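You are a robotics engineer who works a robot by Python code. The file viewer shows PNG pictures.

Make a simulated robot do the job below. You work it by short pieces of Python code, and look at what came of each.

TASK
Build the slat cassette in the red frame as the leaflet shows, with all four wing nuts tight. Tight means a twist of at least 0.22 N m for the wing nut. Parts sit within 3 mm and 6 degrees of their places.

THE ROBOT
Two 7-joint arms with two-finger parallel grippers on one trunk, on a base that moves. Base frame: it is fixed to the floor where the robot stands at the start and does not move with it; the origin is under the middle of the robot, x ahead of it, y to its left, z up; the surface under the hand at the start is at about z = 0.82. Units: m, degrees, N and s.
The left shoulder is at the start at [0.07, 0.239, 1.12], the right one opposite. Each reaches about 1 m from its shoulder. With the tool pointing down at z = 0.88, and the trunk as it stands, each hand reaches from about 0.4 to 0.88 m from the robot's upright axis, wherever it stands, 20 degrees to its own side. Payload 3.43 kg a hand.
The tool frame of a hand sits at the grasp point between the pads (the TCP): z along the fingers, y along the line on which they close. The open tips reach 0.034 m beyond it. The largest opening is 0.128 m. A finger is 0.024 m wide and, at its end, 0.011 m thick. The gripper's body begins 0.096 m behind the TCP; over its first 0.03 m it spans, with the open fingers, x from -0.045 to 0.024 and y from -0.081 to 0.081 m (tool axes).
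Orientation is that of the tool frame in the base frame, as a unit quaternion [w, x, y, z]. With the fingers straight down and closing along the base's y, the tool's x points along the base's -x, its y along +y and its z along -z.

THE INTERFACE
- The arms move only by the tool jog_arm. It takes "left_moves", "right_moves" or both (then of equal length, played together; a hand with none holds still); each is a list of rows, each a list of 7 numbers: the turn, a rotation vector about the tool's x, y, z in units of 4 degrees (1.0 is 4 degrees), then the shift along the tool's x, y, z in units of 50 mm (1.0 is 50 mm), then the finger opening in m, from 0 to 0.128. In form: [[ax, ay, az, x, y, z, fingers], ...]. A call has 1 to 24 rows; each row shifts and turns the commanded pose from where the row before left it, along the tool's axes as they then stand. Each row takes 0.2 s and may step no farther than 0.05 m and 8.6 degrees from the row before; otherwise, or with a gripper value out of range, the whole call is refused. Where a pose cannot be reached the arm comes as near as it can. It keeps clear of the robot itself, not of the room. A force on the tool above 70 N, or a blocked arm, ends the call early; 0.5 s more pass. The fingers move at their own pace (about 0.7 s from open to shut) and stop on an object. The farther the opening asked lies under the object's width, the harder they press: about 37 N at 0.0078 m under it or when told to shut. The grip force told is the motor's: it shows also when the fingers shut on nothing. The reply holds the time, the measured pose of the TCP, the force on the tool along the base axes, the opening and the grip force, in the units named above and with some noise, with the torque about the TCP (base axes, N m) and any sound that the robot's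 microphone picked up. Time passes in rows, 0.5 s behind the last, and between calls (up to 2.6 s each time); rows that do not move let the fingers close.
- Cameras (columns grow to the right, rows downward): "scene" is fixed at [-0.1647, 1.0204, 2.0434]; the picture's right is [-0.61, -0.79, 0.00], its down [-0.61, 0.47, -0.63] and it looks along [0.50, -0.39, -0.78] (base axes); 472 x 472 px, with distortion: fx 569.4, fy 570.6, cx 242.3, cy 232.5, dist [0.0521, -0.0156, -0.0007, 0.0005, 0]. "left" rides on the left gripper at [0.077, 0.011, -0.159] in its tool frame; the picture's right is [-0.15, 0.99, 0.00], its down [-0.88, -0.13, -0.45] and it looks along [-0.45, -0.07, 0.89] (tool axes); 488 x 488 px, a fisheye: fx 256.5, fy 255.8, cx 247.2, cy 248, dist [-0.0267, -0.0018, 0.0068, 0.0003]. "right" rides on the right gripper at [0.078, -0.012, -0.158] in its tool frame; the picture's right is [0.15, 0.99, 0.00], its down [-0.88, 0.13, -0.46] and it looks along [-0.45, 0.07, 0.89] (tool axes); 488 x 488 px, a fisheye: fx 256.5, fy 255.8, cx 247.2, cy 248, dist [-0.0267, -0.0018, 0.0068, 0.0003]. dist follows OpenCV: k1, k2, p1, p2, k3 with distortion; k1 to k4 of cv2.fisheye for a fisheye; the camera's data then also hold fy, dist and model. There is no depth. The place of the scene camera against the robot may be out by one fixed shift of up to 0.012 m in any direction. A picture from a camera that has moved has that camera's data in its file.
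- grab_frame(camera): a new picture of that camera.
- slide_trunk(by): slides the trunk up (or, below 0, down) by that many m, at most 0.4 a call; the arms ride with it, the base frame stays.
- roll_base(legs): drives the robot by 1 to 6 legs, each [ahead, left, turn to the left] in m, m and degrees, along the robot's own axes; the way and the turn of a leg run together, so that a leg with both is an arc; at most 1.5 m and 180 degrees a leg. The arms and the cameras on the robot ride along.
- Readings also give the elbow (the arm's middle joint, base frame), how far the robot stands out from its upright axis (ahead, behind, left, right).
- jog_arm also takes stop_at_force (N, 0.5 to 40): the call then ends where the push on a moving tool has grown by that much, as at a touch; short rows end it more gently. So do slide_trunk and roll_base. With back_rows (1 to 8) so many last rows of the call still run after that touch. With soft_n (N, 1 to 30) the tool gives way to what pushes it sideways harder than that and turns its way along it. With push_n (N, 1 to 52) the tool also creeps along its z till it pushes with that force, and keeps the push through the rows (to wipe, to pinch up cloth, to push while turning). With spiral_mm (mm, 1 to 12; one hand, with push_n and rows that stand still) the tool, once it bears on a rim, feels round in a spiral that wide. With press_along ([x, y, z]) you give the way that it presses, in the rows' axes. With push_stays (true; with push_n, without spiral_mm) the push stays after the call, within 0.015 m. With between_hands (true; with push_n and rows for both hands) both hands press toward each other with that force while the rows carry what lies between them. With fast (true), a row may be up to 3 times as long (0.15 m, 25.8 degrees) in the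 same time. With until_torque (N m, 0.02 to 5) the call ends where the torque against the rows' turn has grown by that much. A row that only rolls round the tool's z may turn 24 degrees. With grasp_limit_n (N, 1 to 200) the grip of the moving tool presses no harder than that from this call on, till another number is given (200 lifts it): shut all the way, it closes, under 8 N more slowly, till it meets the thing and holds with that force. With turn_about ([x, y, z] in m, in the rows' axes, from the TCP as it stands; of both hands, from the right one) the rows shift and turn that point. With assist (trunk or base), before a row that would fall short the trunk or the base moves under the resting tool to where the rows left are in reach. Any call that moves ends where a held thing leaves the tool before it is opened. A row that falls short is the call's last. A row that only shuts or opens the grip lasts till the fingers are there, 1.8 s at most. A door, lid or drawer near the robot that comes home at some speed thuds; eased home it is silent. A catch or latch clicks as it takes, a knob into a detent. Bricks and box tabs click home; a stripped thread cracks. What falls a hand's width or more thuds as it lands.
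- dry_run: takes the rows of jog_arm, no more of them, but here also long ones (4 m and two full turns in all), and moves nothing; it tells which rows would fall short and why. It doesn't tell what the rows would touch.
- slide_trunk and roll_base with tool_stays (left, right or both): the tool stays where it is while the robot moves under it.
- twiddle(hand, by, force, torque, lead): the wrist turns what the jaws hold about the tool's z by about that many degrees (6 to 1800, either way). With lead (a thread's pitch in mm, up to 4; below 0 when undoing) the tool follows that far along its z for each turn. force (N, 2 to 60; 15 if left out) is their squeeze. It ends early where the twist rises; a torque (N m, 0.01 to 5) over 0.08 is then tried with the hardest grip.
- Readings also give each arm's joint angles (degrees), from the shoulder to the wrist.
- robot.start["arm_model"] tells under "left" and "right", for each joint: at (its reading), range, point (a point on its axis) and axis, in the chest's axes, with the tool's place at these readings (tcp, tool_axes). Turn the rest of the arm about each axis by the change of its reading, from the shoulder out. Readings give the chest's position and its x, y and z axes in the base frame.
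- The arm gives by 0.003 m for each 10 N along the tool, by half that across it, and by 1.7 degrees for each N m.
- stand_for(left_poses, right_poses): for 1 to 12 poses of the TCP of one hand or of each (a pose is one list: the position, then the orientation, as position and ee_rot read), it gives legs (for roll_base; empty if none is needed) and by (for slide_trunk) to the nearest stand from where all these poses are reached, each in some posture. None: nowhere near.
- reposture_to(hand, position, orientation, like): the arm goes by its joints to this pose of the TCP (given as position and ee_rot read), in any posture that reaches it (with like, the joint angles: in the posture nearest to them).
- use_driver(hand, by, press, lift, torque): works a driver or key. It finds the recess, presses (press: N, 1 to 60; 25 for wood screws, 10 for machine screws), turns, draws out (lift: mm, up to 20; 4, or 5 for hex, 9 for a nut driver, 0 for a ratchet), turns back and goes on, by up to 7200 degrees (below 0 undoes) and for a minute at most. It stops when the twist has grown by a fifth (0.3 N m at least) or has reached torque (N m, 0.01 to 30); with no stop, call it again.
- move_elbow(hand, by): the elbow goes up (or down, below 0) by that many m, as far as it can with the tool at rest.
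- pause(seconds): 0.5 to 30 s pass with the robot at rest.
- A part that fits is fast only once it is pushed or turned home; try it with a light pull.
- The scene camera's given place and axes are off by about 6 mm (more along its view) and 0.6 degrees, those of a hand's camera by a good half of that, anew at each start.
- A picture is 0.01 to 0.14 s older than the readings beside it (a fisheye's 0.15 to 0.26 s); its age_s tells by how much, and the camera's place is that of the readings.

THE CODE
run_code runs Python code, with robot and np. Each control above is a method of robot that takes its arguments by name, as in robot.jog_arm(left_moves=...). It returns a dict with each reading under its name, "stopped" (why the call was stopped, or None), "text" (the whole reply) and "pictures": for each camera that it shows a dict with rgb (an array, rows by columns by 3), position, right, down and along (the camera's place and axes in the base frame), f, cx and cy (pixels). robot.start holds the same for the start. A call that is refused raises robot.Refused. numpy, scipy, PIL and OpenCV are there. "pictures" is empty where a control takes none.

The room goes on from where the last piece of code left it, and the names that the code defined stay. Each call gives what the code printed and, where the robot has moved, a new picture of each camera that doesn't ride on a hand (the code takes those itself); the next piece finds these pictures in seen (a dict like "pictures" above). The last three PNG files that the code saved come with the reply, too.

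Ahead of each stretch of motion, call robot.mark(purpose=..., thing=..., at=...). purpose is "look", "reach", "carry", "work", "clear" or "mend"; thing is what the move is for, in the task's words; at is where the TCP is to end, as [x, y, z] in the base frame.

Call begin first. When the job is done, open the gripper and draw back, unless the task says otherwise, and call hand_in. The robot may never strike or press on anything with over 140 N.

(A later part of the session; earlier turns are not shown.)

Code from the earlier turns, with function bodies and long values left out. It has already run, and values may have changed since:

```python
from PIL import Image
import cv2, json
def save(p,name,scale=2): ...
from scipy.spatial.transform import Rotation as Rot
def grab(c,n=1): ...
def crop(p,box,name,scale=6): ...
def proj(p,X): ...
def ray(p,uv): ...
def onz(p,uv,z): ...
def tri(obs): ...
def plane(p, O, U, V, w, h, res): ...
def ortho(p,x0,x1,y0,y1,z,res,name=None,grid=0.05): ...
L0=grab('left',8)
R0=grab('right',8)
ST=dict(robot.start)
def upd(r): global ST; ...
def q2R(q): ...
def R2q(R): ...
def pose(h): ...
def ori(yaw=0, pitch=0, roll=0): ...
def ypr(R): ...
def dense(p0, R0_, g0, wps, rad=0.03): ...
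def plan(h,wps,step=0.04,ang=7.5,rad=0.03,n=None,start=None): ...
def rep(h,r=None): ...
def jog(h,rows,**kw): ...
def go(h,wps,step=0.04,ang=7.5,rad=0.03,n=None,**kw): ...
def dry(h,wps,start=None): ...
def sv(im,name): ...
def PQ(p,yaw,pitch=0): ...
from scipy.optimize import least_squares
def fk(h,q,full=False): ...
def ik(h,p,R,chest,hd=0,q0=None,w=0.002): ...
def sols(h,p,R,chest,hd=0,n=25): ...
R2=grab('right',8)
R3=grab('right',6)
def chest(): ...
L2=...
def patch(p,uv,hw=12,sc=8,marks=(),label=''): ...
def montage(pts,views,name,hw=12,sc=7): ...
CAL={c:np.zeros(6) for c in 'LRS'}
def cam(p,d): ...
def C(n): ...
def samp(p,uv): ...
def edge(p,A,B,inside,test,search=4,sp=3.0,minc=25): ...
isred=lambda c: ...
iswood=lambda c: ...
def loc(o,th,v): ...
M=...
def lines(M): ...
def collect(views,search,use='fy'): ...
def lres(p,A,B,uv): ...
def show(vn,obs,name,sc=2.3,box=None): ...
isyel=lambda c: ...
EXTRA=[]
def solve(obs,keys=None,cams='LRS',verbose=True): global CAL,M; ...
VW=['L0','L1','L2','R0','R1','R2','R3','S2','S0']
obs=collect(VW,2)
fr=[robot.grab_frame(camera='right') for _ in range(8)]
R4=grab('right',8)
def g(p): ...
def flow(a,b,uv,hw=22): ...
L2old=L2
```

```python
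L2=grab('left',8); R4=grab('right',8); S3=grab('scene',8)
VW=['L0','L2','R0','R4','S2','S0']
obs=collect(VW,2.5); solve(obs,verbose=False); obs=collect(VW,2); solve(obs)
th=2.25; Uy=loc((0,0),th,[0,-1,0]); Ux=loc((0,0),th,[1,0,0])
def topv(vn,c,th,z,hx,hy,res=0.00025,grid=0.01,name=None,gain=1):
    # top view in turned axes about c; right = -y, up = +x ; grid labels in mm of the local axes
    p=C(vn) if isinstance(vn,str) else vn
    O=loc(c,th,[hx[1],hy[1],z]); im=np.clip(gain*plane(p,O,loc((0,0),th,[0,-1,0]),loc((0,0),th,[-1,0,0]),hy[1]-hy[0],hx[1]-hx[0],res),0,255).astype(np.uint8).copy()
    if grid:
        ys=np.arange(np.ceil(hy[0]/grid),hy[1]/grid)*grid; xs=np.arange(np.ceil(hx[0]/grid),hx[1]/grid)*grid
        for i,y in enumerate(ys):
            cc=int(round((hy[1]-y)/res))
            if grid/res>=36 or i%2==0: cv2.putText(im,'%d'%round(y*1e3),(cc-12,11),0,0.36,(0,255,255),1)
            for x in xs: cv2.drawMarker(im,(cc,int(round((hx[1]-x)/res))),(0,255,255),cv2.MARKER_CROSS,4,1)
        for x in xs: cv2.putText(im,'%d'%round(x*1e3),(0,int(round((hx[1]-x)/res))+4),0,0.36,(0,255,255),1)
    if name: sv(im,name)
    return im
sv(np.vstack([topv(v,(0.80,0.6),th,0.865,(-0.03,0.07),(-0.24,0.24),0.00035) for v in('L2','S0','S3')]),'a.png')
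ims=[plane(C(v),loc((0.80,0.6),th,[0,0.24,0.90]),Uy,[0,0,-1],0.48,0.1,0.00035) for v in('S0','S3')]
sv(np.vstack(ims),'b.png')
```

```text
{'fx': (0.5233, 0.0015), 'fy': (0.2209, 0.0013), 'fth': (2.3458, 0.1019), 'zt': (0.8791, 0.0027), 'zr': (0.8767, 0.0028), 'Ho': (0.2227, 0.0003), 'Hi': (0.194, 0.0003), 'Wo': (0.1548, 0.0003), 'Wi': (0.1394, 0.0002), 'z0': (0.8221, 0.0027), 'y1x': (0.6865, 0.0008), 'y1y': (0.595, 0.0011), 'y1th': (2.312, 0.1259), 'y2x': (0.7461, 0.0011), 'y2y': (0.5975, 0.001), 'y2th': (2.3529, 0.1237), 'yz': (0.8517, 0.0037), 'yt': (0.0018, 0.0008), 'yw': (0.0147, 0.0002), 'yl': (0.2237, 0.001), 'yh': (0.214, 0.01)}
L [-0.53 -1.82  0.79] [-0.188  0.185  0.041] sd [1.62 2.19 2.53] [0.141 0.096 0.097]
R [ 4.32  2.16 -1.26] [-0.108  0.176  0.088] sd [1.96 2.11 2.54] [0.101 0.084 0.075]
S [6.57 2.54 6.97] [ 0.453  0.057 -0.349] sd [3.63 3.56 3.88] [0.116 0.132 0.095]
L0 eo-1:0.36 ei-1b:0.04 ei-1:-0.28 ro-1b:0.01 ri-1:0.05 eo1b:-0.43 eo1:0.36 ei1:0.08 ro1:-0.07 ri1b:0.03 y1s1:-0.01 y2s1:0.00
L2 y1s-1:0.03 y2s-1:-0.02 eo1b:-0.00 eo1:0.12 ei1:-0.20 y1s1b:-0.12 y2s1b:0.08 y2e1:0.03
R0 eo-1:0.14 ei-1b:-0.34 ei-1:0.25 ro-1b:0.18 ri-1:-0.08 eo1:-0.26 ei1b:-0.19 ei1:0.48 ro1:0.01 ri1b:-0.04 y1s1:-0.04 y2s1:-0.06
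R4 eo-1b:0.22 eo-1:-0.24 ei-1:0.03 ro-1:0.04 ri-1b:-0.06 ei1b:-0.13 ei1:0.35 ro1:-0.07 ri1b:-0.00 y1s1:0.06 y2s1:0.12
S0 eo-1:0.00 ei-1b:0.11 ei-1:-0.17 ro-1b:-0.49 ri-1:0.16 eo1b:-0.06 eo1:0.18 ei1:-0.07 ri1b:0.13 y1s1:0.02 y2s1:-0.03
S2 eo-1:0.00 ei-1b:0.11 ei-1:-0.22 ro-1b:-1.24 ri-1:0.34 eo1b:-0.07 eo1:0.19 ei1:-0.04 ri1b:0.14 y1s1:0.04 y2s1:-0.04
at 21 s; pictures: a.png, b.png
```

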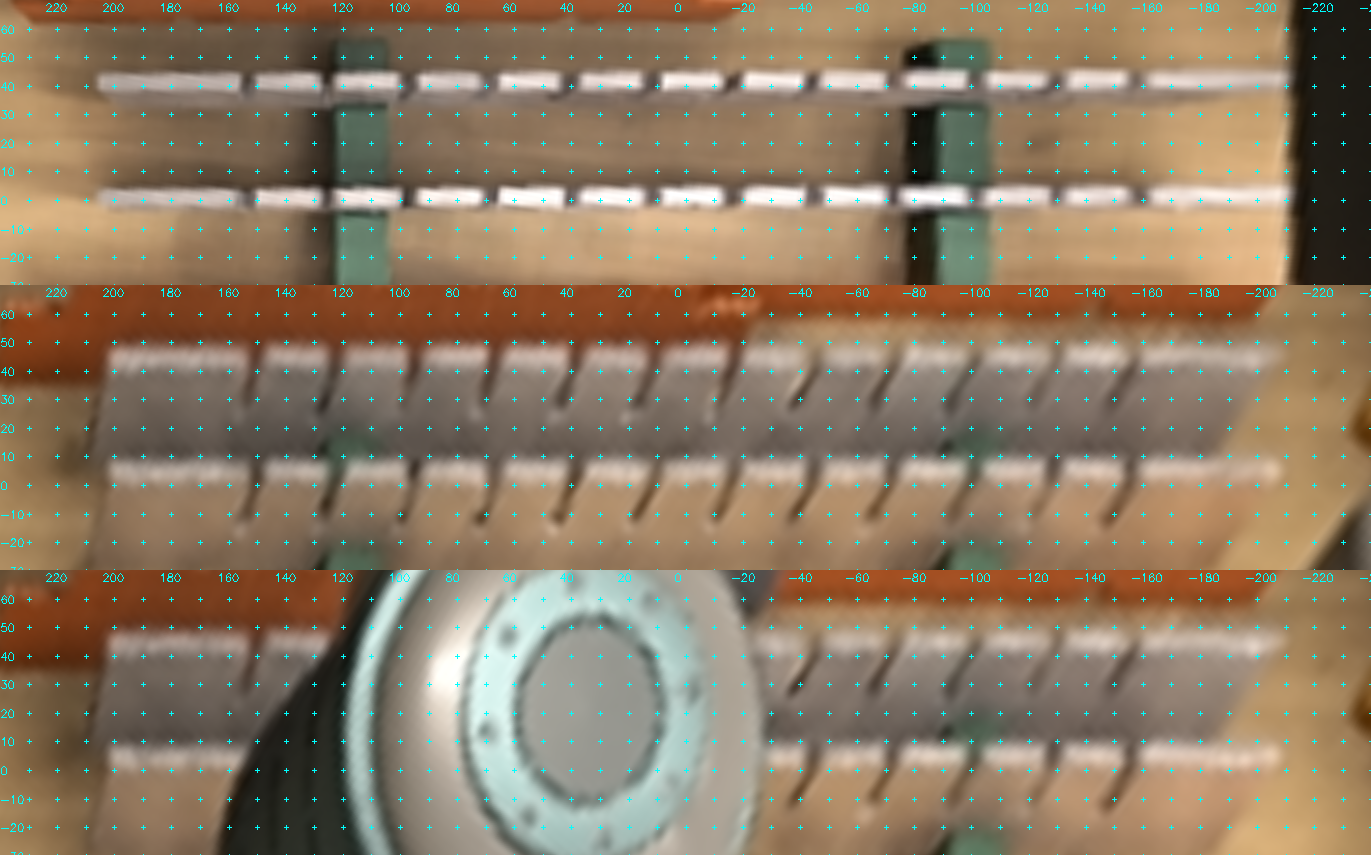

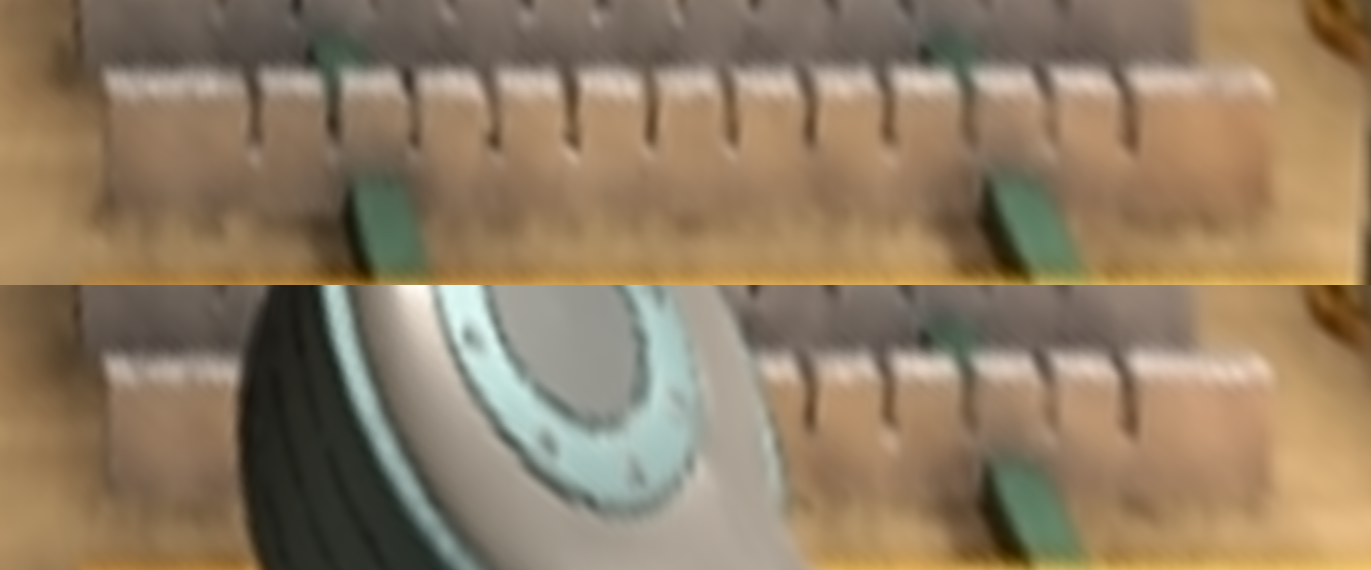

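```python
# nominal camera mount in the tool frame (from the start readings, tool exactly straight down is not assumed)
def camM(p):
    Mx=np.stack([p['right'],p['down'],p['along']],1); u,_,vt=np.linalg.svd(Mx); return Rot.from_matrix(u@vt)
MT={}
for h,lst in (('left',[(L0,robot.start['left_position'],robot.start['left_ee_rot']),(L2,ST['left_position'],ST['left_ee_rot'])]),('right',[(R0,robot.start['right_position'],robot.start['right_ee_rot']),(R4,ST['right_position'],ST['right_ee_rot'])])):
    Rs=[q2R(q).inv()*camM(p) for p,t,q in lst]; ts=[q2R(q).inv().apply(p['position']-np.array(t)) for p,t,q in lst]
    print(h,np.round(ts,4),np.degrees((Rs[0].inv()*Rs[1]).as_rotvec()).round(3)); MT[h]=[Rs,ts]
def mount(h): return Rot.concatenate(MT[h][0]).mean(),np.mean(MT[h][1],0)
def look(h,name,n=8,wait=0.6):
    if wait: upd(robot.pause(seconds=wait))
    p=grab(h,n); t,R=pose(h)
    MT[h][0].append(R.inv()*camM(p)); MT[h][1].append(R.inv().apply(p['position']-t))
    p['tcp']=t; p['R']=camM(p)*mount(h)[0].inv(); p['gap']=ST[h+'_finger_gap']; globals()[name]=p
    print(name,'tcp',t,'ypr',ypr(p['R']),'F',ST[h+'_force'],'T',ST[h+'_wrist_torque'],'gap',p['gap']); return p
for p,h,t,gp in((L0,'left',robot.start['left_position'],.1279),(L2,'left',ST['left_position'],.1279),(R0,'right',robot.start['right_position'],.128),(R4,'right',ST['right_position'],.128)):
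    p['tcp']=np.array(t);p['R']=camM(p)*mount(h)[0].inv();p['gap']=gp
robot.mark(purpose='reach',thing='front comb bar',at=[0.801,0.598,0.877])
go('left',[([0.801,0.598,0.945],ori(-87.7,-12),0.02)],step=0.035)
look('left','L3'); save(L3,'a.png',2.2)
```

```text
left [[ 0.0776  0.0101 -0.1583]
 [ 0.0771  0.0113 -0.1595]] [-0.176 -0.082  0.201]
right [[ 0.0763 -0.0125 -0.1565]
 [ 0.0771 -0.0125 -0.1594]] [ 0.008 -0.071 -0.135]
left t 22.3 p [0.8009 0.5949 0.9438] ypr [-87.75 -12.27  -0.33] F [-0.1, 0.0, -0.6] T [-0.07, 0.0, 0.01] gap 0.0196 gf 0.0 | stop: None
    ["left joints allow a turn about the tool's z of: [120.0, -230.0]"]
L3 tcp [0.8012 0.5947 0.9439] ypr [-87.87 -12.2   -0.32] F [-0.5, -0.1, 0.7] T [-0.01, -0.03, -0.02] gap 0.0196
at 23 s; pictures: scene, a.png
```

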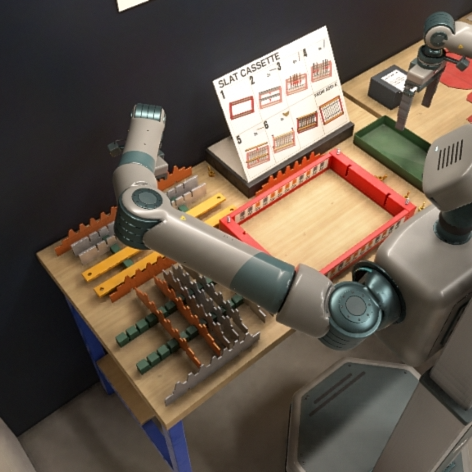

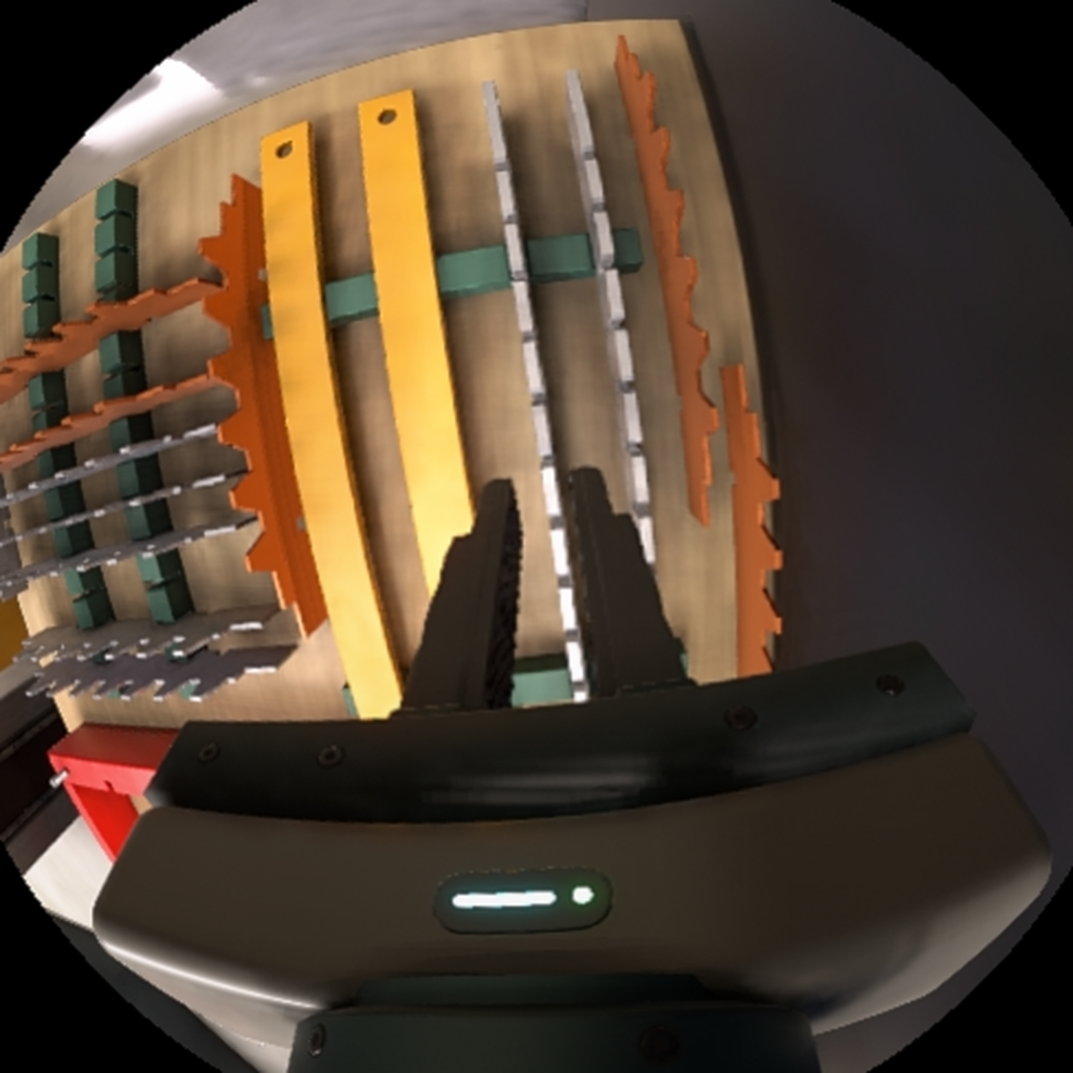

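```python
for h in MT:
    print(h,np.round(MT[h][1],4)); print([np.degrees((MT[h][0][1].inv()*r).as_rotvec()).round(2) for r in MT[h][0]])
print({k:v for k,v in robot.start['pictures']['scene'].items() if k!='rgb'}.keys())
print(ST['text'])
VW=['L0','L2','L3','R0','R4','S2','S0']
obs=collect(VW,3); solve(obs,verbose=False); obs=collect(VW,2); solve(obs)
p=dict(L3);p['rgb']=255*(p['rgb']/255)**0.6; crop(p,(190,190,310,330),'a.png',8)
p=dict(L0);p['rgb']=255*(p['rgb']/255)**0.6; crop(p,(100,190,420,330),'b.png',4)
```

```text
left [[ 0.0776  0.0101 -0.1583]
 [ 0.0771  0.0113 -0.1595]
 [ 0.078   0.0106 -0.1589]]
[array([ 0.18,  0.08, -0.2 ]), array([0., 0., 0.]), array([ 0.24, -0.01,  0.07])]
right [[ 0.0763 -0.0125 -0.1565]
 [ 0.0771 -0.0125 -0.1594]]
[array([-0.01,  0.07,  0.14]), array([0., 0., 0.])]
dict_keys(['position', 'right', 'down', 'along', 'f', 'cx', 'cy', 'fy', 'dist', 'model', 'age_s'])
time: 22.9
left_position: [0.8012, 0.5947, 0.9439]
left_ee_rot: [-0.078, 0.689, 0.717, 0.071]
left_force: [-0.5, -0.1, 0.7]
left_mean force: [-0.22, -0.17, -0.42]
left_wrist_torque: [-0.01, -0.03, -0.02]
left_finger_gap: 0.0196
left_grip_force: 0.0
left_joint angles: [106.0, 33.0, -110.7, 74.1, 96.9, -90.5, -49.5]
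left_elbow: [0.5165, 0.7272, 1.2105]
right_position: [0.5684, -0.1722, 1.0192]
right_ee_rot: [0.001, -0.088, 0.996, 0.0]
right_force: [-0.1, -0.1, -0.6]
right_mean force: [-0.24, -0.02, -0.15]
right_wrist_torque: [-0.02, -0.02, 0.0]
right_finger_gap: 0.128
right_grip_force: 0.1
right_joint angles: [107.8, 73.1, -89.2, 112.8, -78.4, 104.1, -149.0]
right_elbow: [0.3001, -0.3571, 1.1706]
trunk travel left (down, up): [-0.599, 0.341]
robot x, y, heading: [0.0796, 0.281, -0.3]
stands out: [0.788, 0.299, 0.531, 0.715]
chest position: [0.0845, 0.2798, 1.119]
chest axes: [[1.0, -0.001, -0.004], [0.001, 1.0, 0.0008], [0.004, -0.0008, 1.0]]
{'fx': (0.5217, 0.0005), 'fy': (0.2225, 0.0006), 'fth': (2.2583, 0.0824), 'zt': (0.876, 0.0015), 'zr': (0.8732, 0.0017), 'Ho': (0.2228, 0.0002), 'Hi': (0.1942, 0.0002), 'Wo': (0.1549, 0.0003), 'Wi': (0.1395, 0.0002), 'z0': (0.8187, 0.0015), 'y1x': (0.6875, 0.0004), 'y1y': (0.5961, 0.0005), 'y1th': (2.1816, 0.105), 'y2x': (0.7476, 0.0005), 'y2y': (0.5983, 0.0005), 'y2th': (2.2107, 0.1023), 'yz': (0.8454, 0.0011), 'yt': (0.0018, 0.0009), 'yw': (0.0148, 0.0001), 'yl': (0.2244, 0.0005), 'yh': (0.214, 0.01)}
L [ 1.81 -4.55  3.27] [-0.187  0.076  0.129] sd [0.78 1.11 1.54] [0.123 0.067 0.083]
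R [ 6.46 -0.61  0.68] [-0.094  0.134  0.154] sd [1.22 1.17 1.67] [0.095 0.078 0.06 ]
S [6.8  3.44 4.62] [ 0.347  0.028 -0.309] sd [3.36 3.13 2.82] [0.114 0.123 0.08 ]
L0 eo-1:0.35 ei-1b:0.11 ei-1:-0.32 ro-1b:0.05 ri-1:0.05 eo1b:-0.40 eo1:0.33 ei1:0.01 ro1:-0.09 ri1b:0.00 y1s1:0.02 y2s1:0.00
L2 y1s-1:0.07 y2s-1:0.02 eo1b:0.10 eo1:0.15 ei1:-0.22 y1s1b:-0.10 y2s1b:0.08 y2e1:-0.12
L3 y1s-1:-0.11 y2s-1:0.02 eo1b:-0.25 eo1:0.15 y1e1:0.03 y2e1:0.06
R0 eo-1:0.16 ei-1b:-0.35 ei-1:0.18 ro-1b:0.16 ri-1:-0.07 eo1:-0.21 ei1b:-0.22 ei1:0.54 ro1:-0.01 ri1b:-0.05 y1s1:-0.09 y2s1:-0.11
R4 eo-1b:0.14 eo-1:-0.22 ei-1:0.01 ro-1:0.03 ri-1b:-0.07 ei1b:-0.16 ei1:0.43 ro1:-0.05 ri1b:-0.00 y1s1:0.07 y2s1:0.18
S0 eo-1:-0.01 ei-1b:0.14 ei-1:-0.18 ro-1b:-0.55 ri-1:0.12 eo1b:-0.10 eo1:0.15 ei1:-0.07 ri1b:0.13 y1s1:0.01 y2s1:-0.05
S2 eo-1:-0.00 ei-1b:0.14 ei-1:-0.21 ro-1b:-1.35 ri-1:0.27 eo1b:-0.10 eo1:0.14 ei1:-0.05 ri1b:0.14 y1s1:0.05 y2s1:-0.04
at 23 s; pictures: a.png, b.png
```

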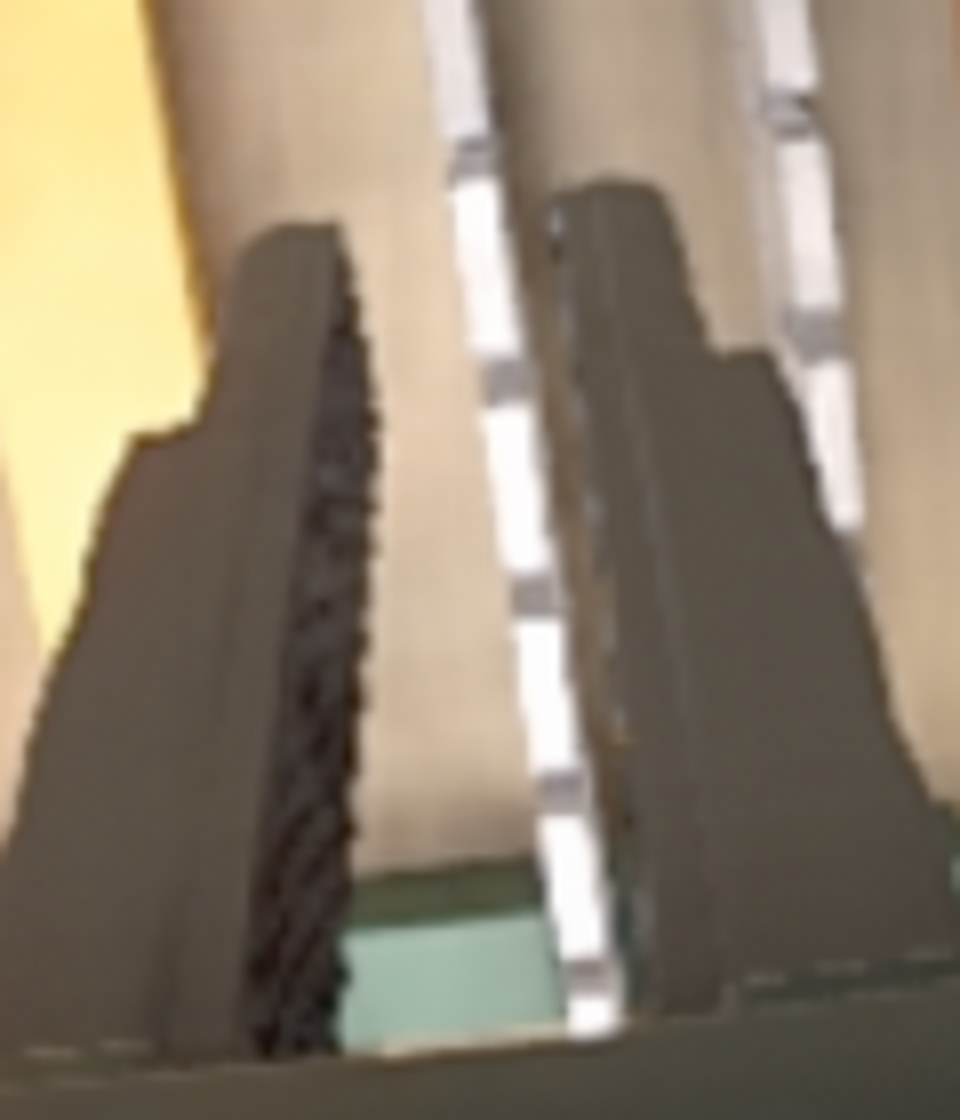

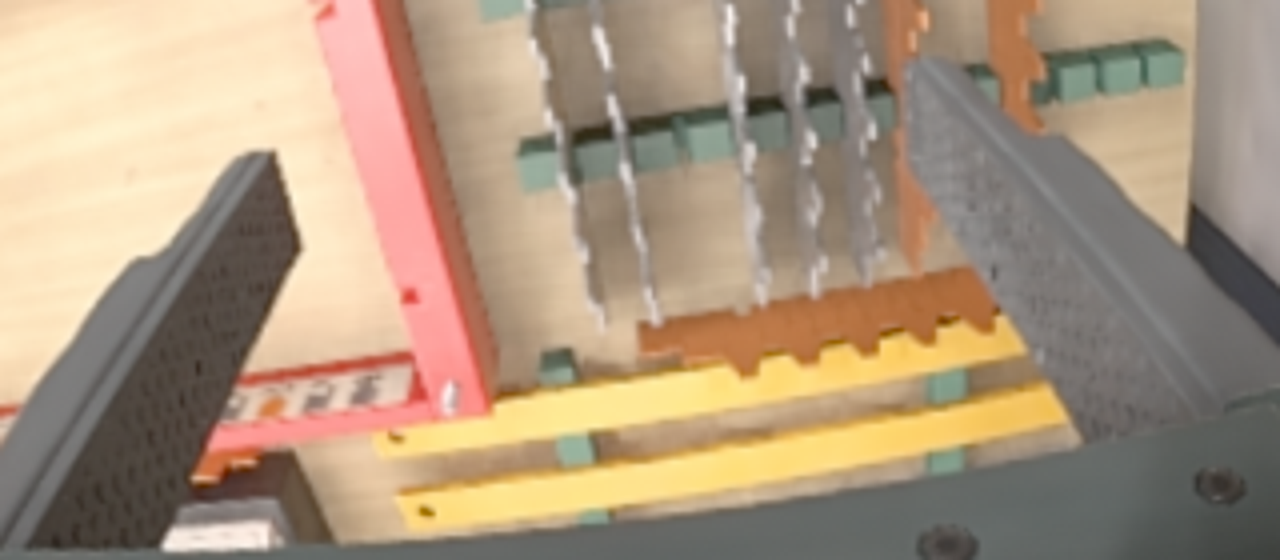

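```python
def toolcam(h,d):
    p=dict(L0 if h=='left' else R0); Rm,tm=MN[h]; p['position']=tm.copy(); p['right'],p['down'],p['along']=Rm.as_matrix().T; return cam(p,d)
MN={h:mount(h) for h in MT}
def flines(gp,W=0.012,Z=0.034):
    L={}
    for s in(-1,1):
        y=s*gp/2
        L['tip%d'%s]=(np.array([-0.009,y,Z]),np.array([0.009,y,Z]),np.array([0,s*1,-1.]))
        L['far%d'%s]=(np.array([-W,y,-0.055]),np.array([-W,y,0.03]),np.array([1.,s*1,0]))
        L['end%d'%s]=(np.array([W,y+s*0.002,Z]),np.array([W,y+s*0.007,Z]),np.array([0,0,-1.]))
        L['near%d'%s]=(np.array([W,y,-0.055]),np.array([W,y,0.03]),np.array([0,s*1.,0]))
    return L
def showf(vn,h,d,box,sc):
    p=toolcam(h,d); im=255*(globals()[vn]['rgb']/255)**0.6
    im=np.array(Image.fromarray(im.astype(np.uint8)).crop(box).resize(((box[2]-box[0])*sc,(box[3]-box[1])*sc),Image.BICUBIC))
    for k,(A,B,_) in flines(globals()[vn]['gap']).items():
        uv=proj(p,A+np.outer(np.linspace(0,1,14),B-A))
        for u in uv: cv2.circle(im,tuple(np.round((u-box[:2]+0.5)*sc-0.5).astype(int)),1,(0,255,255),-1)
    return im
sv(showf('L0','left',np.zeros(6),(100,190,420,330),4),'a.png'); sv(showf('L3','left',np.zeros(6),(190,190,310,330),7),'b.png'); sv(showf('R0','right',np.zeros(6),(80,190,400,330),4),'c.png')
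```

```text
at 23 s; pictures: a.png, b.png, c.png
```

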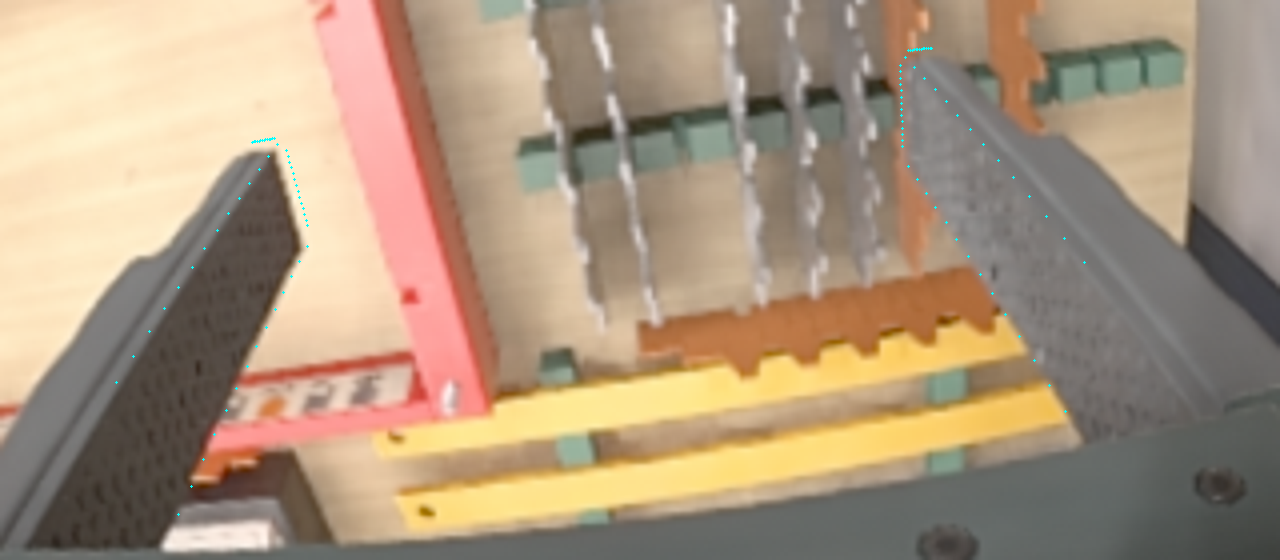

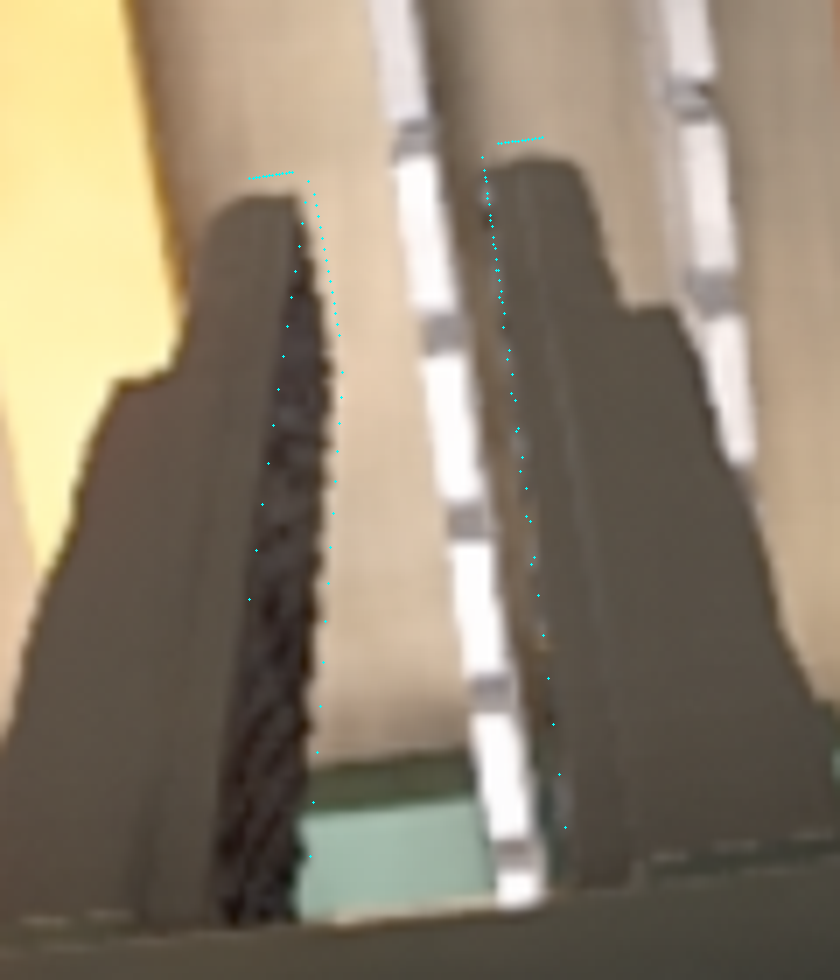

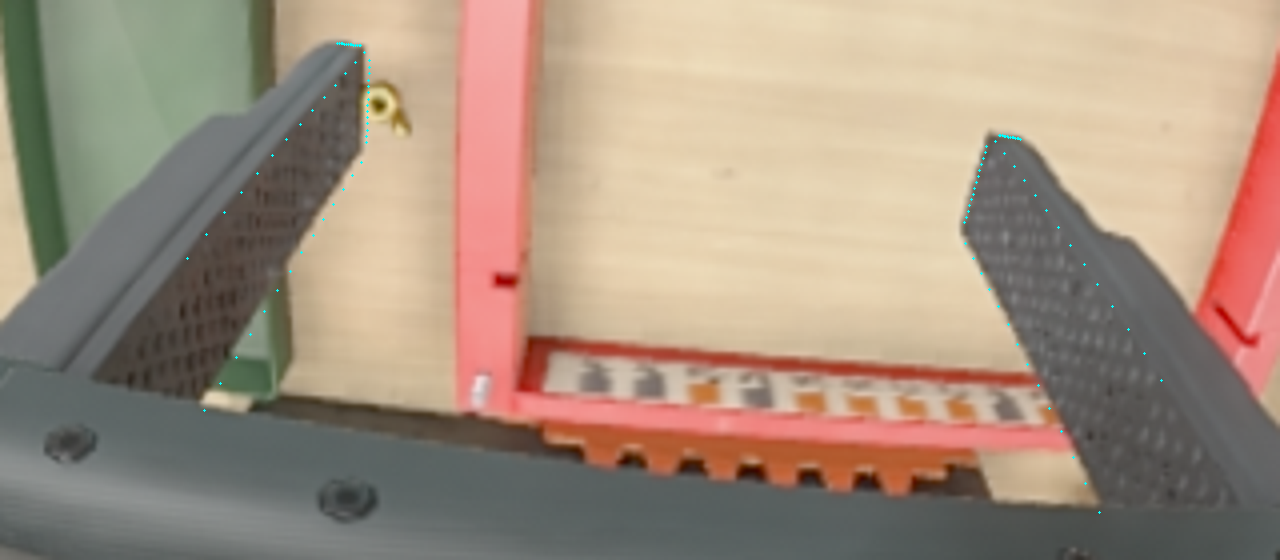

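```python
DV={}
HN={'L':'left','R':'right'}
def C(n): return cam(cam(globals()[n],CAL[n[0]]),DV.get(n,np.zeros(6)))
def TP(n):
    # true tool pose in the fitted world from view n
    p=C(n); t=toolcam(HN[n[0]],CAL[n[0]]); R=camM(p)*camM(t).inv(); return p['position']-R.apply(t['position']),R
def fcollect(views,search=4):
    out=[]
    for vn in views:
        p=toolcam(HN[vn[0]],CAL[vn[0]]); p['rgb']=globals()[vn]['rgb']; gp=globals()[vn]['gap']
        for k,(A,B,ins) in flines(gp).items():
            if k.startswith('near'): continue
            s=int(k[3:])
            if k[:3] in('tip','far') and s*(s*gp/2-p['position'][1])<0.004: continue
            uv=edge(p,A,B,ins,lambda ci,co: ci.sum()<0.8*co.sum() and ci.max()-ci.min()<22 and ci.max()<135,search,sp=2)
            if len(uv)>=2: out.append((vn,k,0,uv))
    return out
M.update(fW=0.012,fZ=0.034,fb=0.0)
PRI=dict(fW=(0.012,0.0004),fZ=(0.034,0.0005),fb=(0,0.001))
def solve(obs,fobs=(),keys=None,cams='LRS',free=None,verbose=True,pts=(),st=0.0008,sr=0.0018):
    global M,CAL
    keys=list(M) if keys is None else keys; M0=dict(M)
    views=sorted(set(o[0] for o in obs)|set(o[0] for o in pts)); free=[v for v in views if v[0]!='S'] if free is None else free
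    x0=np.concatenate([[M[k] for k in keys]]+[CAL[c] for c in cams]+[DV.get(v,np.zeros(6)) for v in free])
    def crays(o):
        p=dict(globals()[o[0]]); p['right'],p['down'],p['along']=np.eye(3); return ray(p,o[3])
    rc=[crays(o) for o in obs]; frc=[crays(o) for o in fobs]; nk=len(keys); nc=nk+6*len(cams)
    def un(x):
        m=dict(M); m.update(zip(keys,x[:nk])); cal=dict(CAL); dv=dict(DV)
        for i,c in enumerate(cams): cal[c]=x[nk+6*i:nk+6*i+6]
        for i,v in enumerate(free): dv[v]=x[nc+6*i:nc+6*i+6]
        return m,cal,dv
    def lr(p,A,B,r):
        a=A-p['position'];b=B-p['position']; n=np.array([a[1]*b[2]-a[2]*b[1],a[2]*b[0]-a[0]*b[2],a[0]*b[1]-a[1]*b[0]]); n/=np.sqrt(n@n)
        return r@np.array([n@p['right'],n@p['down'],n@p['along']])*p['f']
    def f(x,det=False):
        m,cal,dv=un(x); L=lines(m); cs={v:cam(cam(globals()[v],cal[v[0]]),dv.get(v,np.zeros(6))) for v in views}; res=[]
        for o,r in zip(obs,rc):
            A,B,nrm,h,ty=L[o[1]]; dz=np.array([0,0,-h*o[2]]); res.append(lr(cs[o[0]],A+dz,B+dz,r))
        tc={c:toolcam(HN[c],cal[c]) for c in 'LR'} if fobs else {}; FL={}
        for o,r in zip(fobs,frc):
            if o[0] not in FL: FL[o[0]]=flines(globals()[o[0]]['gap']+2*m['fb'],m['fW'],m['fZ'])
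            A,B,_=FL[o[0]][o[1]]; res.append(lr(tc[o[0][0]],A,B,r))
        pr=[(proj(cs[o[0]],o[1](m))[0]-o[2]) for o in pts]
        if det: return res,pr
        res=[r/np.sqrt(max(1,len(r)/6))/0.3 for r in res]+[r/0.3 for r in pr]
        pri=[cal[c]/np.array([.003]*3+[.005]*3)/(2.5 if c=='S' else 1) for c in cams]+[dv[v]/np.array([st]*3+[sr]*3) for v in free]
        pri.append([(m[k]-PRI[k][0])/PRI[k][1] if k in PRI else (m[k]-M0[k])/(2 if 'th' in k else 0.01) for k in keys])
        return np.concatenate(res+pri)
    s=least_squares(f,x0,loss='soft_l1',f_scale=1.0,x_scale=[1 if 'th' in k else 0.003 for k in keys]+[0.003]*(len(x0)-nk),max_nfev=25)
    M,CAL,dv=un(s.x); DV.update(dv); res,pr=f(s.x,True)
    sd=np.sqrt(np.diag(np.linalg.inv(s.jac.T@s.jac)))
    if verbose:
        print(' '.join('%s=%.4f(%.4f)'%(k,M[k],sd[i]) for i,k in enumerate(keys)))
        for i,c in enumerate(list(cams)+free):
            j=nk+6*i; d=s.x[j:j+6]; print(c,np.round(d[:3]*1e3,2),np.round(np.degrees(d[3:]),3),'sd',np.round(sd[j:j+3]*1e3,2),np.round(np.degrees(sd[j+3:j+6]),2))
        if verbose>1:
            for v in views: print(v,' '.join('%s%s:%.2f'%(o[1],'b' if o[2] else '',np.median(r)) for o,r in zip(list(obs)+list(fobs),res) if o[0]==v and len(r)>2),[np.round(r,1).tolist() for o,r in zip(pts,pr) if o[0]==v])
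HV=['L0','L2','L3','R0','R4']
fobs=fcollect(HV,5); solve(obs,fobs,verbose=False); fobs=fcollect(HV,2); obs=collect(VW,2); solve(obs,fobs,verbose=2)
for v in HV: t,R=TP(v); print(v,np.round((t-globals()[v]['tcp'])*1e3,1),ypr(R))
sv(np.vstack([topv(v,(0.80,0.6),th,0.871,(-0.02,0.07),(-0.14,0.22),0.00026) for v in('L2','L3','S0')]),'a.png')
```

```text
fx=0.5226(0.0007) fy=0.2185(0.0006) fth=2.2877(0.0867) zt=0.8762(0.0009) zr=0.8737(0.0011) Ho=0.2238(0.0003) Hi=0.1951(0.0003) Wo=0.1556(0.0003) Wi=0.1401(0.0002) z0=0.8188(0.0010) y1x=0.6873(0.0007) y1y=0.5936(0.0008) y1th=2.3009(0.0937) y2x=0.7471(0.0007) y2y=0.5961(0.0008) y2th=2.3479(0.0893) yz=0.8480(0.0012) yt=0.0021(0.0009) yw=0.0147(0.0002) yl=0.2245(0.0007) yh=0.2140(0.0100) fW=0.0117(0.0001) fZ=0.0340(0.0005) fb=0.0006(0.0001)
L [-0.41 -2.73  2.04] [-0.21   0.21   0.085] sd [0.32 0.42 0.61] [0.11 0.09 0.06]
R [ 0.09  0.55 -1.26] [-0.026  0.18   0.113] sd [0.44 0.48 0.6 ] [0.11 0.11 0.1 ]
S [5.71 3.69 2.54] [ 0.446  0.133 -0.329] sd [3.54 2.95 2.46] [0.11 0.13 0.07]
L0 [-0.16 -0.44 -0.45] [ 0.02  -0.136  0.029] sd [0.7  0.77 0.74] [0.09 0.1  0.07]
L2 [0.22 0.22 0.98] [-0.016  0.098 -0.007] sd [0.73 0.71 1.  ] [0.08 0.11 0.08]
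L3 [ 0.63 -0.09 -0.4 ] [ 0.011  0.113 -0.098] sd [0.85 0.67 0.73] [0.08 0.12 0.08]
R0 [ 1.06  0.22 -0.32] [0.011 0.006 0.02 ] sd [0.9  0.68 0.63] [0.08 0.08 0.08]
R4 [-0.11 -0.29  0.29] [ 0.013  0.029 -0.02 ] sd [0.76 0.74 0.66] [0.09 0.08 0.08]
L0 eo-1:0.35 ei-1b:0.07 ei-1:-0.33 ro-1b:0.04 ri-1:0.04 y2s-1b:-1.04 eo1b:-0.42 eo1:0.32 ei1:0.00 ro1:-0.11 ri1b:0.00 y1s1:0.00 y2s1:0.04 far-1:-0.00 far1:-0.02 []
L2 y1s-1:0.05 y2s-1:-0.02 eo1b:0.07 eo1:0.11 ei1:-0.24 y1s1b:-0.11 y1e1:-0.01 y2s1b:0.10 y2e1:0.01 tip-1:-0.06 far-1:0.02 far1:0.24 []
L3 y1s-1:-0.01 y2s-1:-0.03 eo1b:-0.24 eo1:0.16 y1e1:-0.00 y2e1:0.03 tip-1:0.01 far-1:0.00 end1:-0.08 []
R0 eo-1:0.11 ei-1b:-0.30 ei-1:0.29 ro-1b:0.14 ri-1:-0.06 eo1:-0.28 ei1b:-0.21 ei1:0.49 ro1:-0.00 ri1b:-0.04 y1s1:0.03 y2s1:-0.01 tip-1:0.14 far-1:0.00 tip1:0.02 []
R4 eo-1b:0.22 eo-1:-0.20 ei-1:-0.01 ro-1:0.10 ri-1b:-0.11 ei1b:-0.15 ei1:0.37 ro1:-0.03 ri1b:0.01 y1s1:0.02 y2s1:0.12 tip-1:-0.06 far-1:-0.00 tip1:0.04 []
S0 eo-1:-0.00 ei-1b:0.12 ei-1:-0.21 ro-1b:-0.40 ri-1:0.22 eo1b:-0.04 eo1:0.16 ei1:-0.05 ro1:-0.49 ri1b:0.15 y1s1:0.04 y2s1:-0.02 []
S2 eo-1:-0.00 ei-1b:0.12 ei-1:-0.24 ro-1b:-1.22 ri-1:0.39 eo1b:-0.05 eo1:0.17 ei1:-0.02 ro1:-0.06 ri1b:0.16 y1s1:0.02 y2s1:-0.03 []
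L0 [-0.8 -0.8 -0.5] [-0.04 -0.08 -0.12]
L2 [ 1.  -1.5  0. ] [-87.89   0.17   0.22]
L3 [0.8 0.8 0.4] [-87.73 -12.2   -0.24]
R0 [ 0.2  1.2 -1. ] [-0.06 -0.13 -0.04]
R4 [-0.5 -0.2  1. ] [10.17  0.1  -0.06]
at 23 s; pictures: a.png
```

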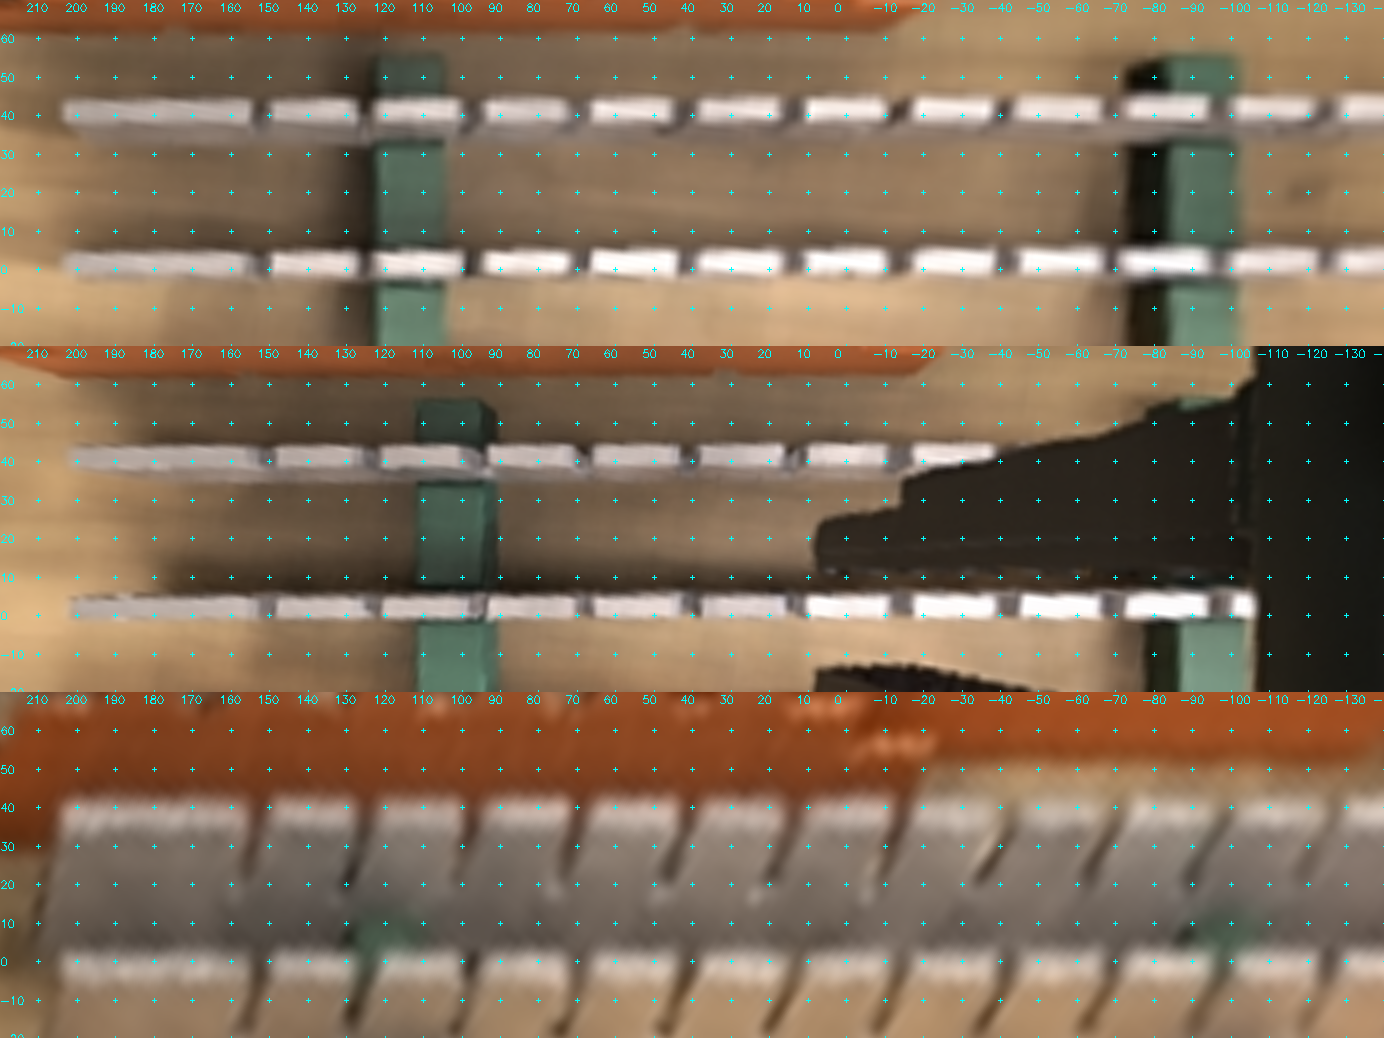

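```python
def gov(h,vn,wps,step=0.04,ang=7.5,rad=0.03,n=None,tail=(),**kw):
    rows=plan(h,wps,step,ang,rad,n,start=TP(vn))+[[0,0,0,0,0,0,g_] for g_ in tail]
    return jog(h,rows,**kw)
def grip(h,g_,**kw): return jog(h,[[0,0,0,0,0,0,g_]],**kw)
robot.mark(purpose='reach',thing='front comb bar',at=[0.802,0.595,0.873])
gov('left','L3',[([0.802,0.5947,0.873],ori(-87.65,-12),0.016)],step=0.02,tail=[0.016,0.0])
look('left','L4'); save(L4,'a.png',2.2)
```

```text
left t 24.9 p [0.8014 0.5971 0.8745] ypr [-87.64 -11.77  -0.  ] F [0.5, 0.6, -0.4] T [-0.04, 0.01, -0.01] gap 0.0059 gf 36.9 | stop: None
    ["left joints allow a turn about the tool's z of: [120.0, -220.0]"]
L4 tcp [0.8015 0.597  0.8745] ypr [-8.768e+01 -1.169e+01  7.000e-02] F [-0.1, 0.8, -0.9] T [-0.05, 0.02, -0.01] gap 0.0059
at 26 s; pictures: scene, a.png
```

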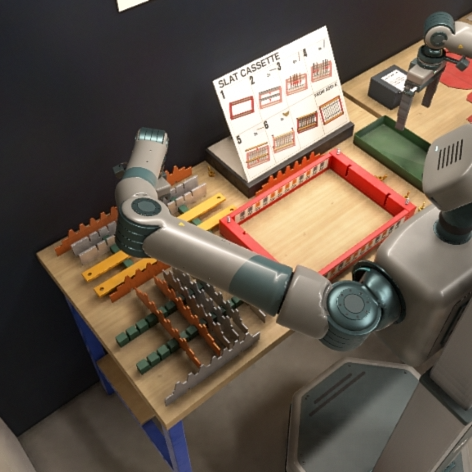

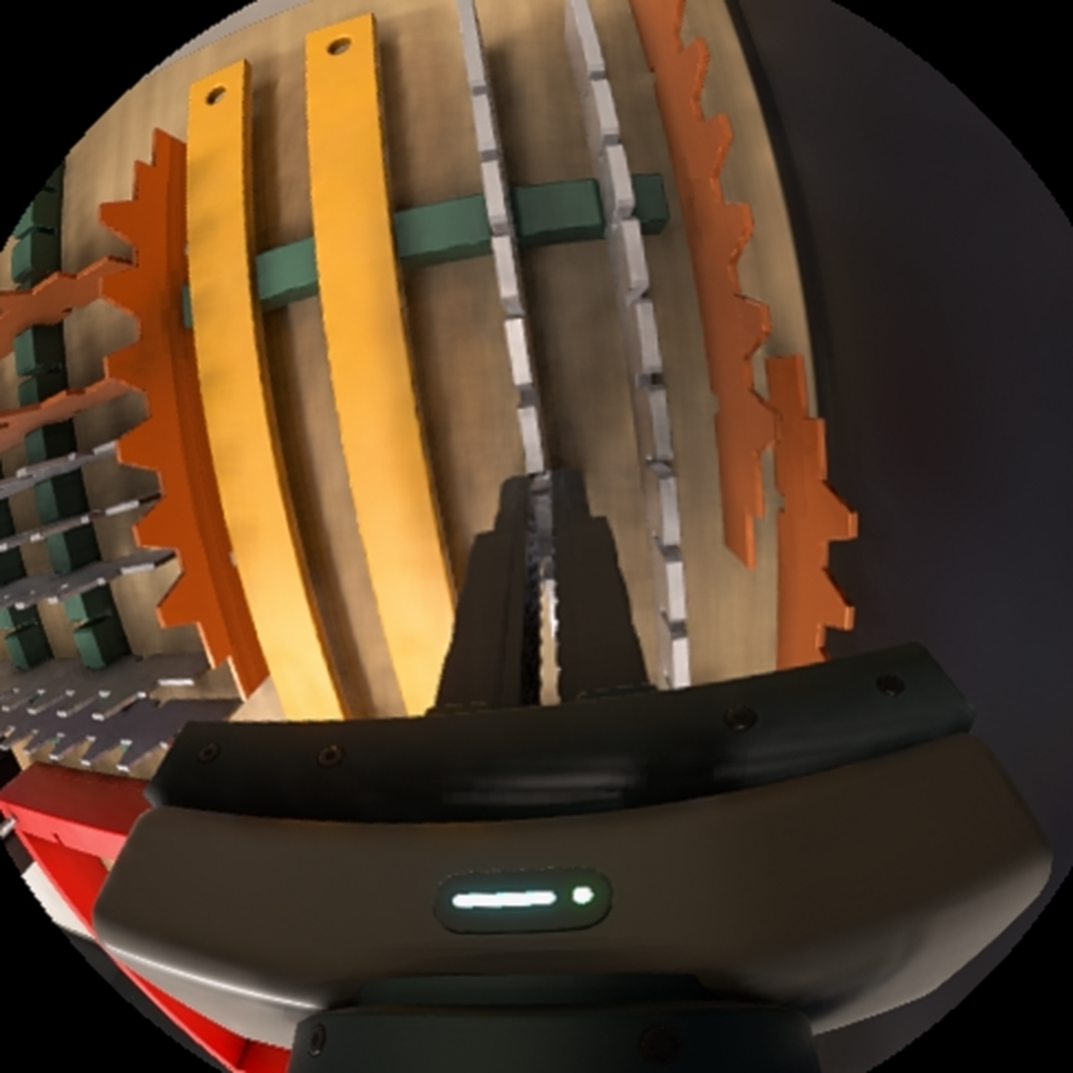

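```python
VW.append('L4'); obs=collect(VW,2.5); fobs=fcollect(HV+['L4'],2); solve(obs,fobs,verbose=1)
t,R=TP('L4'); print(t,ypr(R),t-L4['tcp'])
sv(np.vstack([topv(v,(0.80,0.6),th,0.867,(-0.015,0.055),(-0.12,0.22),0.00025) for v in('L2','L3','L4')]),'a.png')
def FC(): return (M['fx'],M['fy'])
rows=[]
for sx in (1,-1):
  for sy,vs in ((1,('L0','R0','S2')),(-1,('L0','R0','R4','S2'))):
    ims=[topv(v,FC(),M['fth'],M['zt'],(sx*0.076-0.015,sx*0.076+0.015),(sy*0.203-0.025,sy*0.203+0.025),0.00015) for v in vs]
    if len(ims)<4: ims.append(ims[0]*0)
    rows.append(np.hstack([i[:199,:333] for i in ims]))
sv(np.vstack(rows),'b.png')
```

```text
fx=0.5223(0.0007) fy=0.2184(0.0006) fth=2.3093(0.0775) zt=0.8767(0.0009) zr=0.8737(0.0011) Ho=0.2239(0.0003) Hi=0.1952(0.0003) Wo=0.1556(0.0003) Wi=0.1401(0.0002) z0=0.8191(0.0009) y1x=0.6873(0.0006) y1y=0.5934(0.0008) y1th=2.3238(0.0850) y2x=0.7472(0.0006) y2y=0.5960(0.0007) y2th=2.3893(0.0810) yz=0.8474(0.0010) yt=0.0022(0.0008) yw=0.0148(0.0002) yl=0.2247(0.0006) yh=0.2140(0.0100) fW=0.0117(0.0001) fZ=0.0340(0.0005) fb=0.0007(0.0001)
L [-0.64 -2.79  1.9 ] [-0.216  0.261  0.039] sd [0.3  0.43 0.6 ] [0.1  0.08 0.07]
R [-0.32  1.09 -1.72] [0.052 0.25  0.08 ] sd [0.32 0.38 0.57] [0.09 0.09 0.06]
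S [7.01 2.85 0.94] [ 0.411  0.097 -0.367] sd [3.45 2.92 2.37] [0.11 0.12 0.07]
L0 [-0.07 -0.6  -0.62] [ 0.032 -0.191  0.038] sd [0.67 0.82 0.78] [0.09 0.1  0.07]
L2 [0.32 0.31 0.86] [-0.024  0.092  0.013] sd [0.72 0.71 0.86] [0.08 0.11 0.07]
L3 [ 1.09 -0.14 -0.21] [-0.023  0.058 -0.083] sd [0.72 0.65 0.59] [0.08 0.1  0.08]
L4 [-0.16  0.15 -0.32] [ 0.038  0.022 -0.087] sd [0.61 0.66 0.55] [0.08 0.09 0.08]
R0 [ 1.04  0.13 -0.21] [-0.003 -0.024  0.028] sd [0.88 0.66 0.61] [0.08 0.08 0.07]
R4 [-0.14 -0.27  0.53] [-0.005  0.001 -0.025] sd [0.75 0.71 0.71] [0.08 0.08 0.07]
[0.80226842 0.59480691 0.87349807] [-87.6  -11.7    0.09] [ 0.00076842 -0.00219309 -0.00100193]
at 26 s; pictures: a.png, b.png
```

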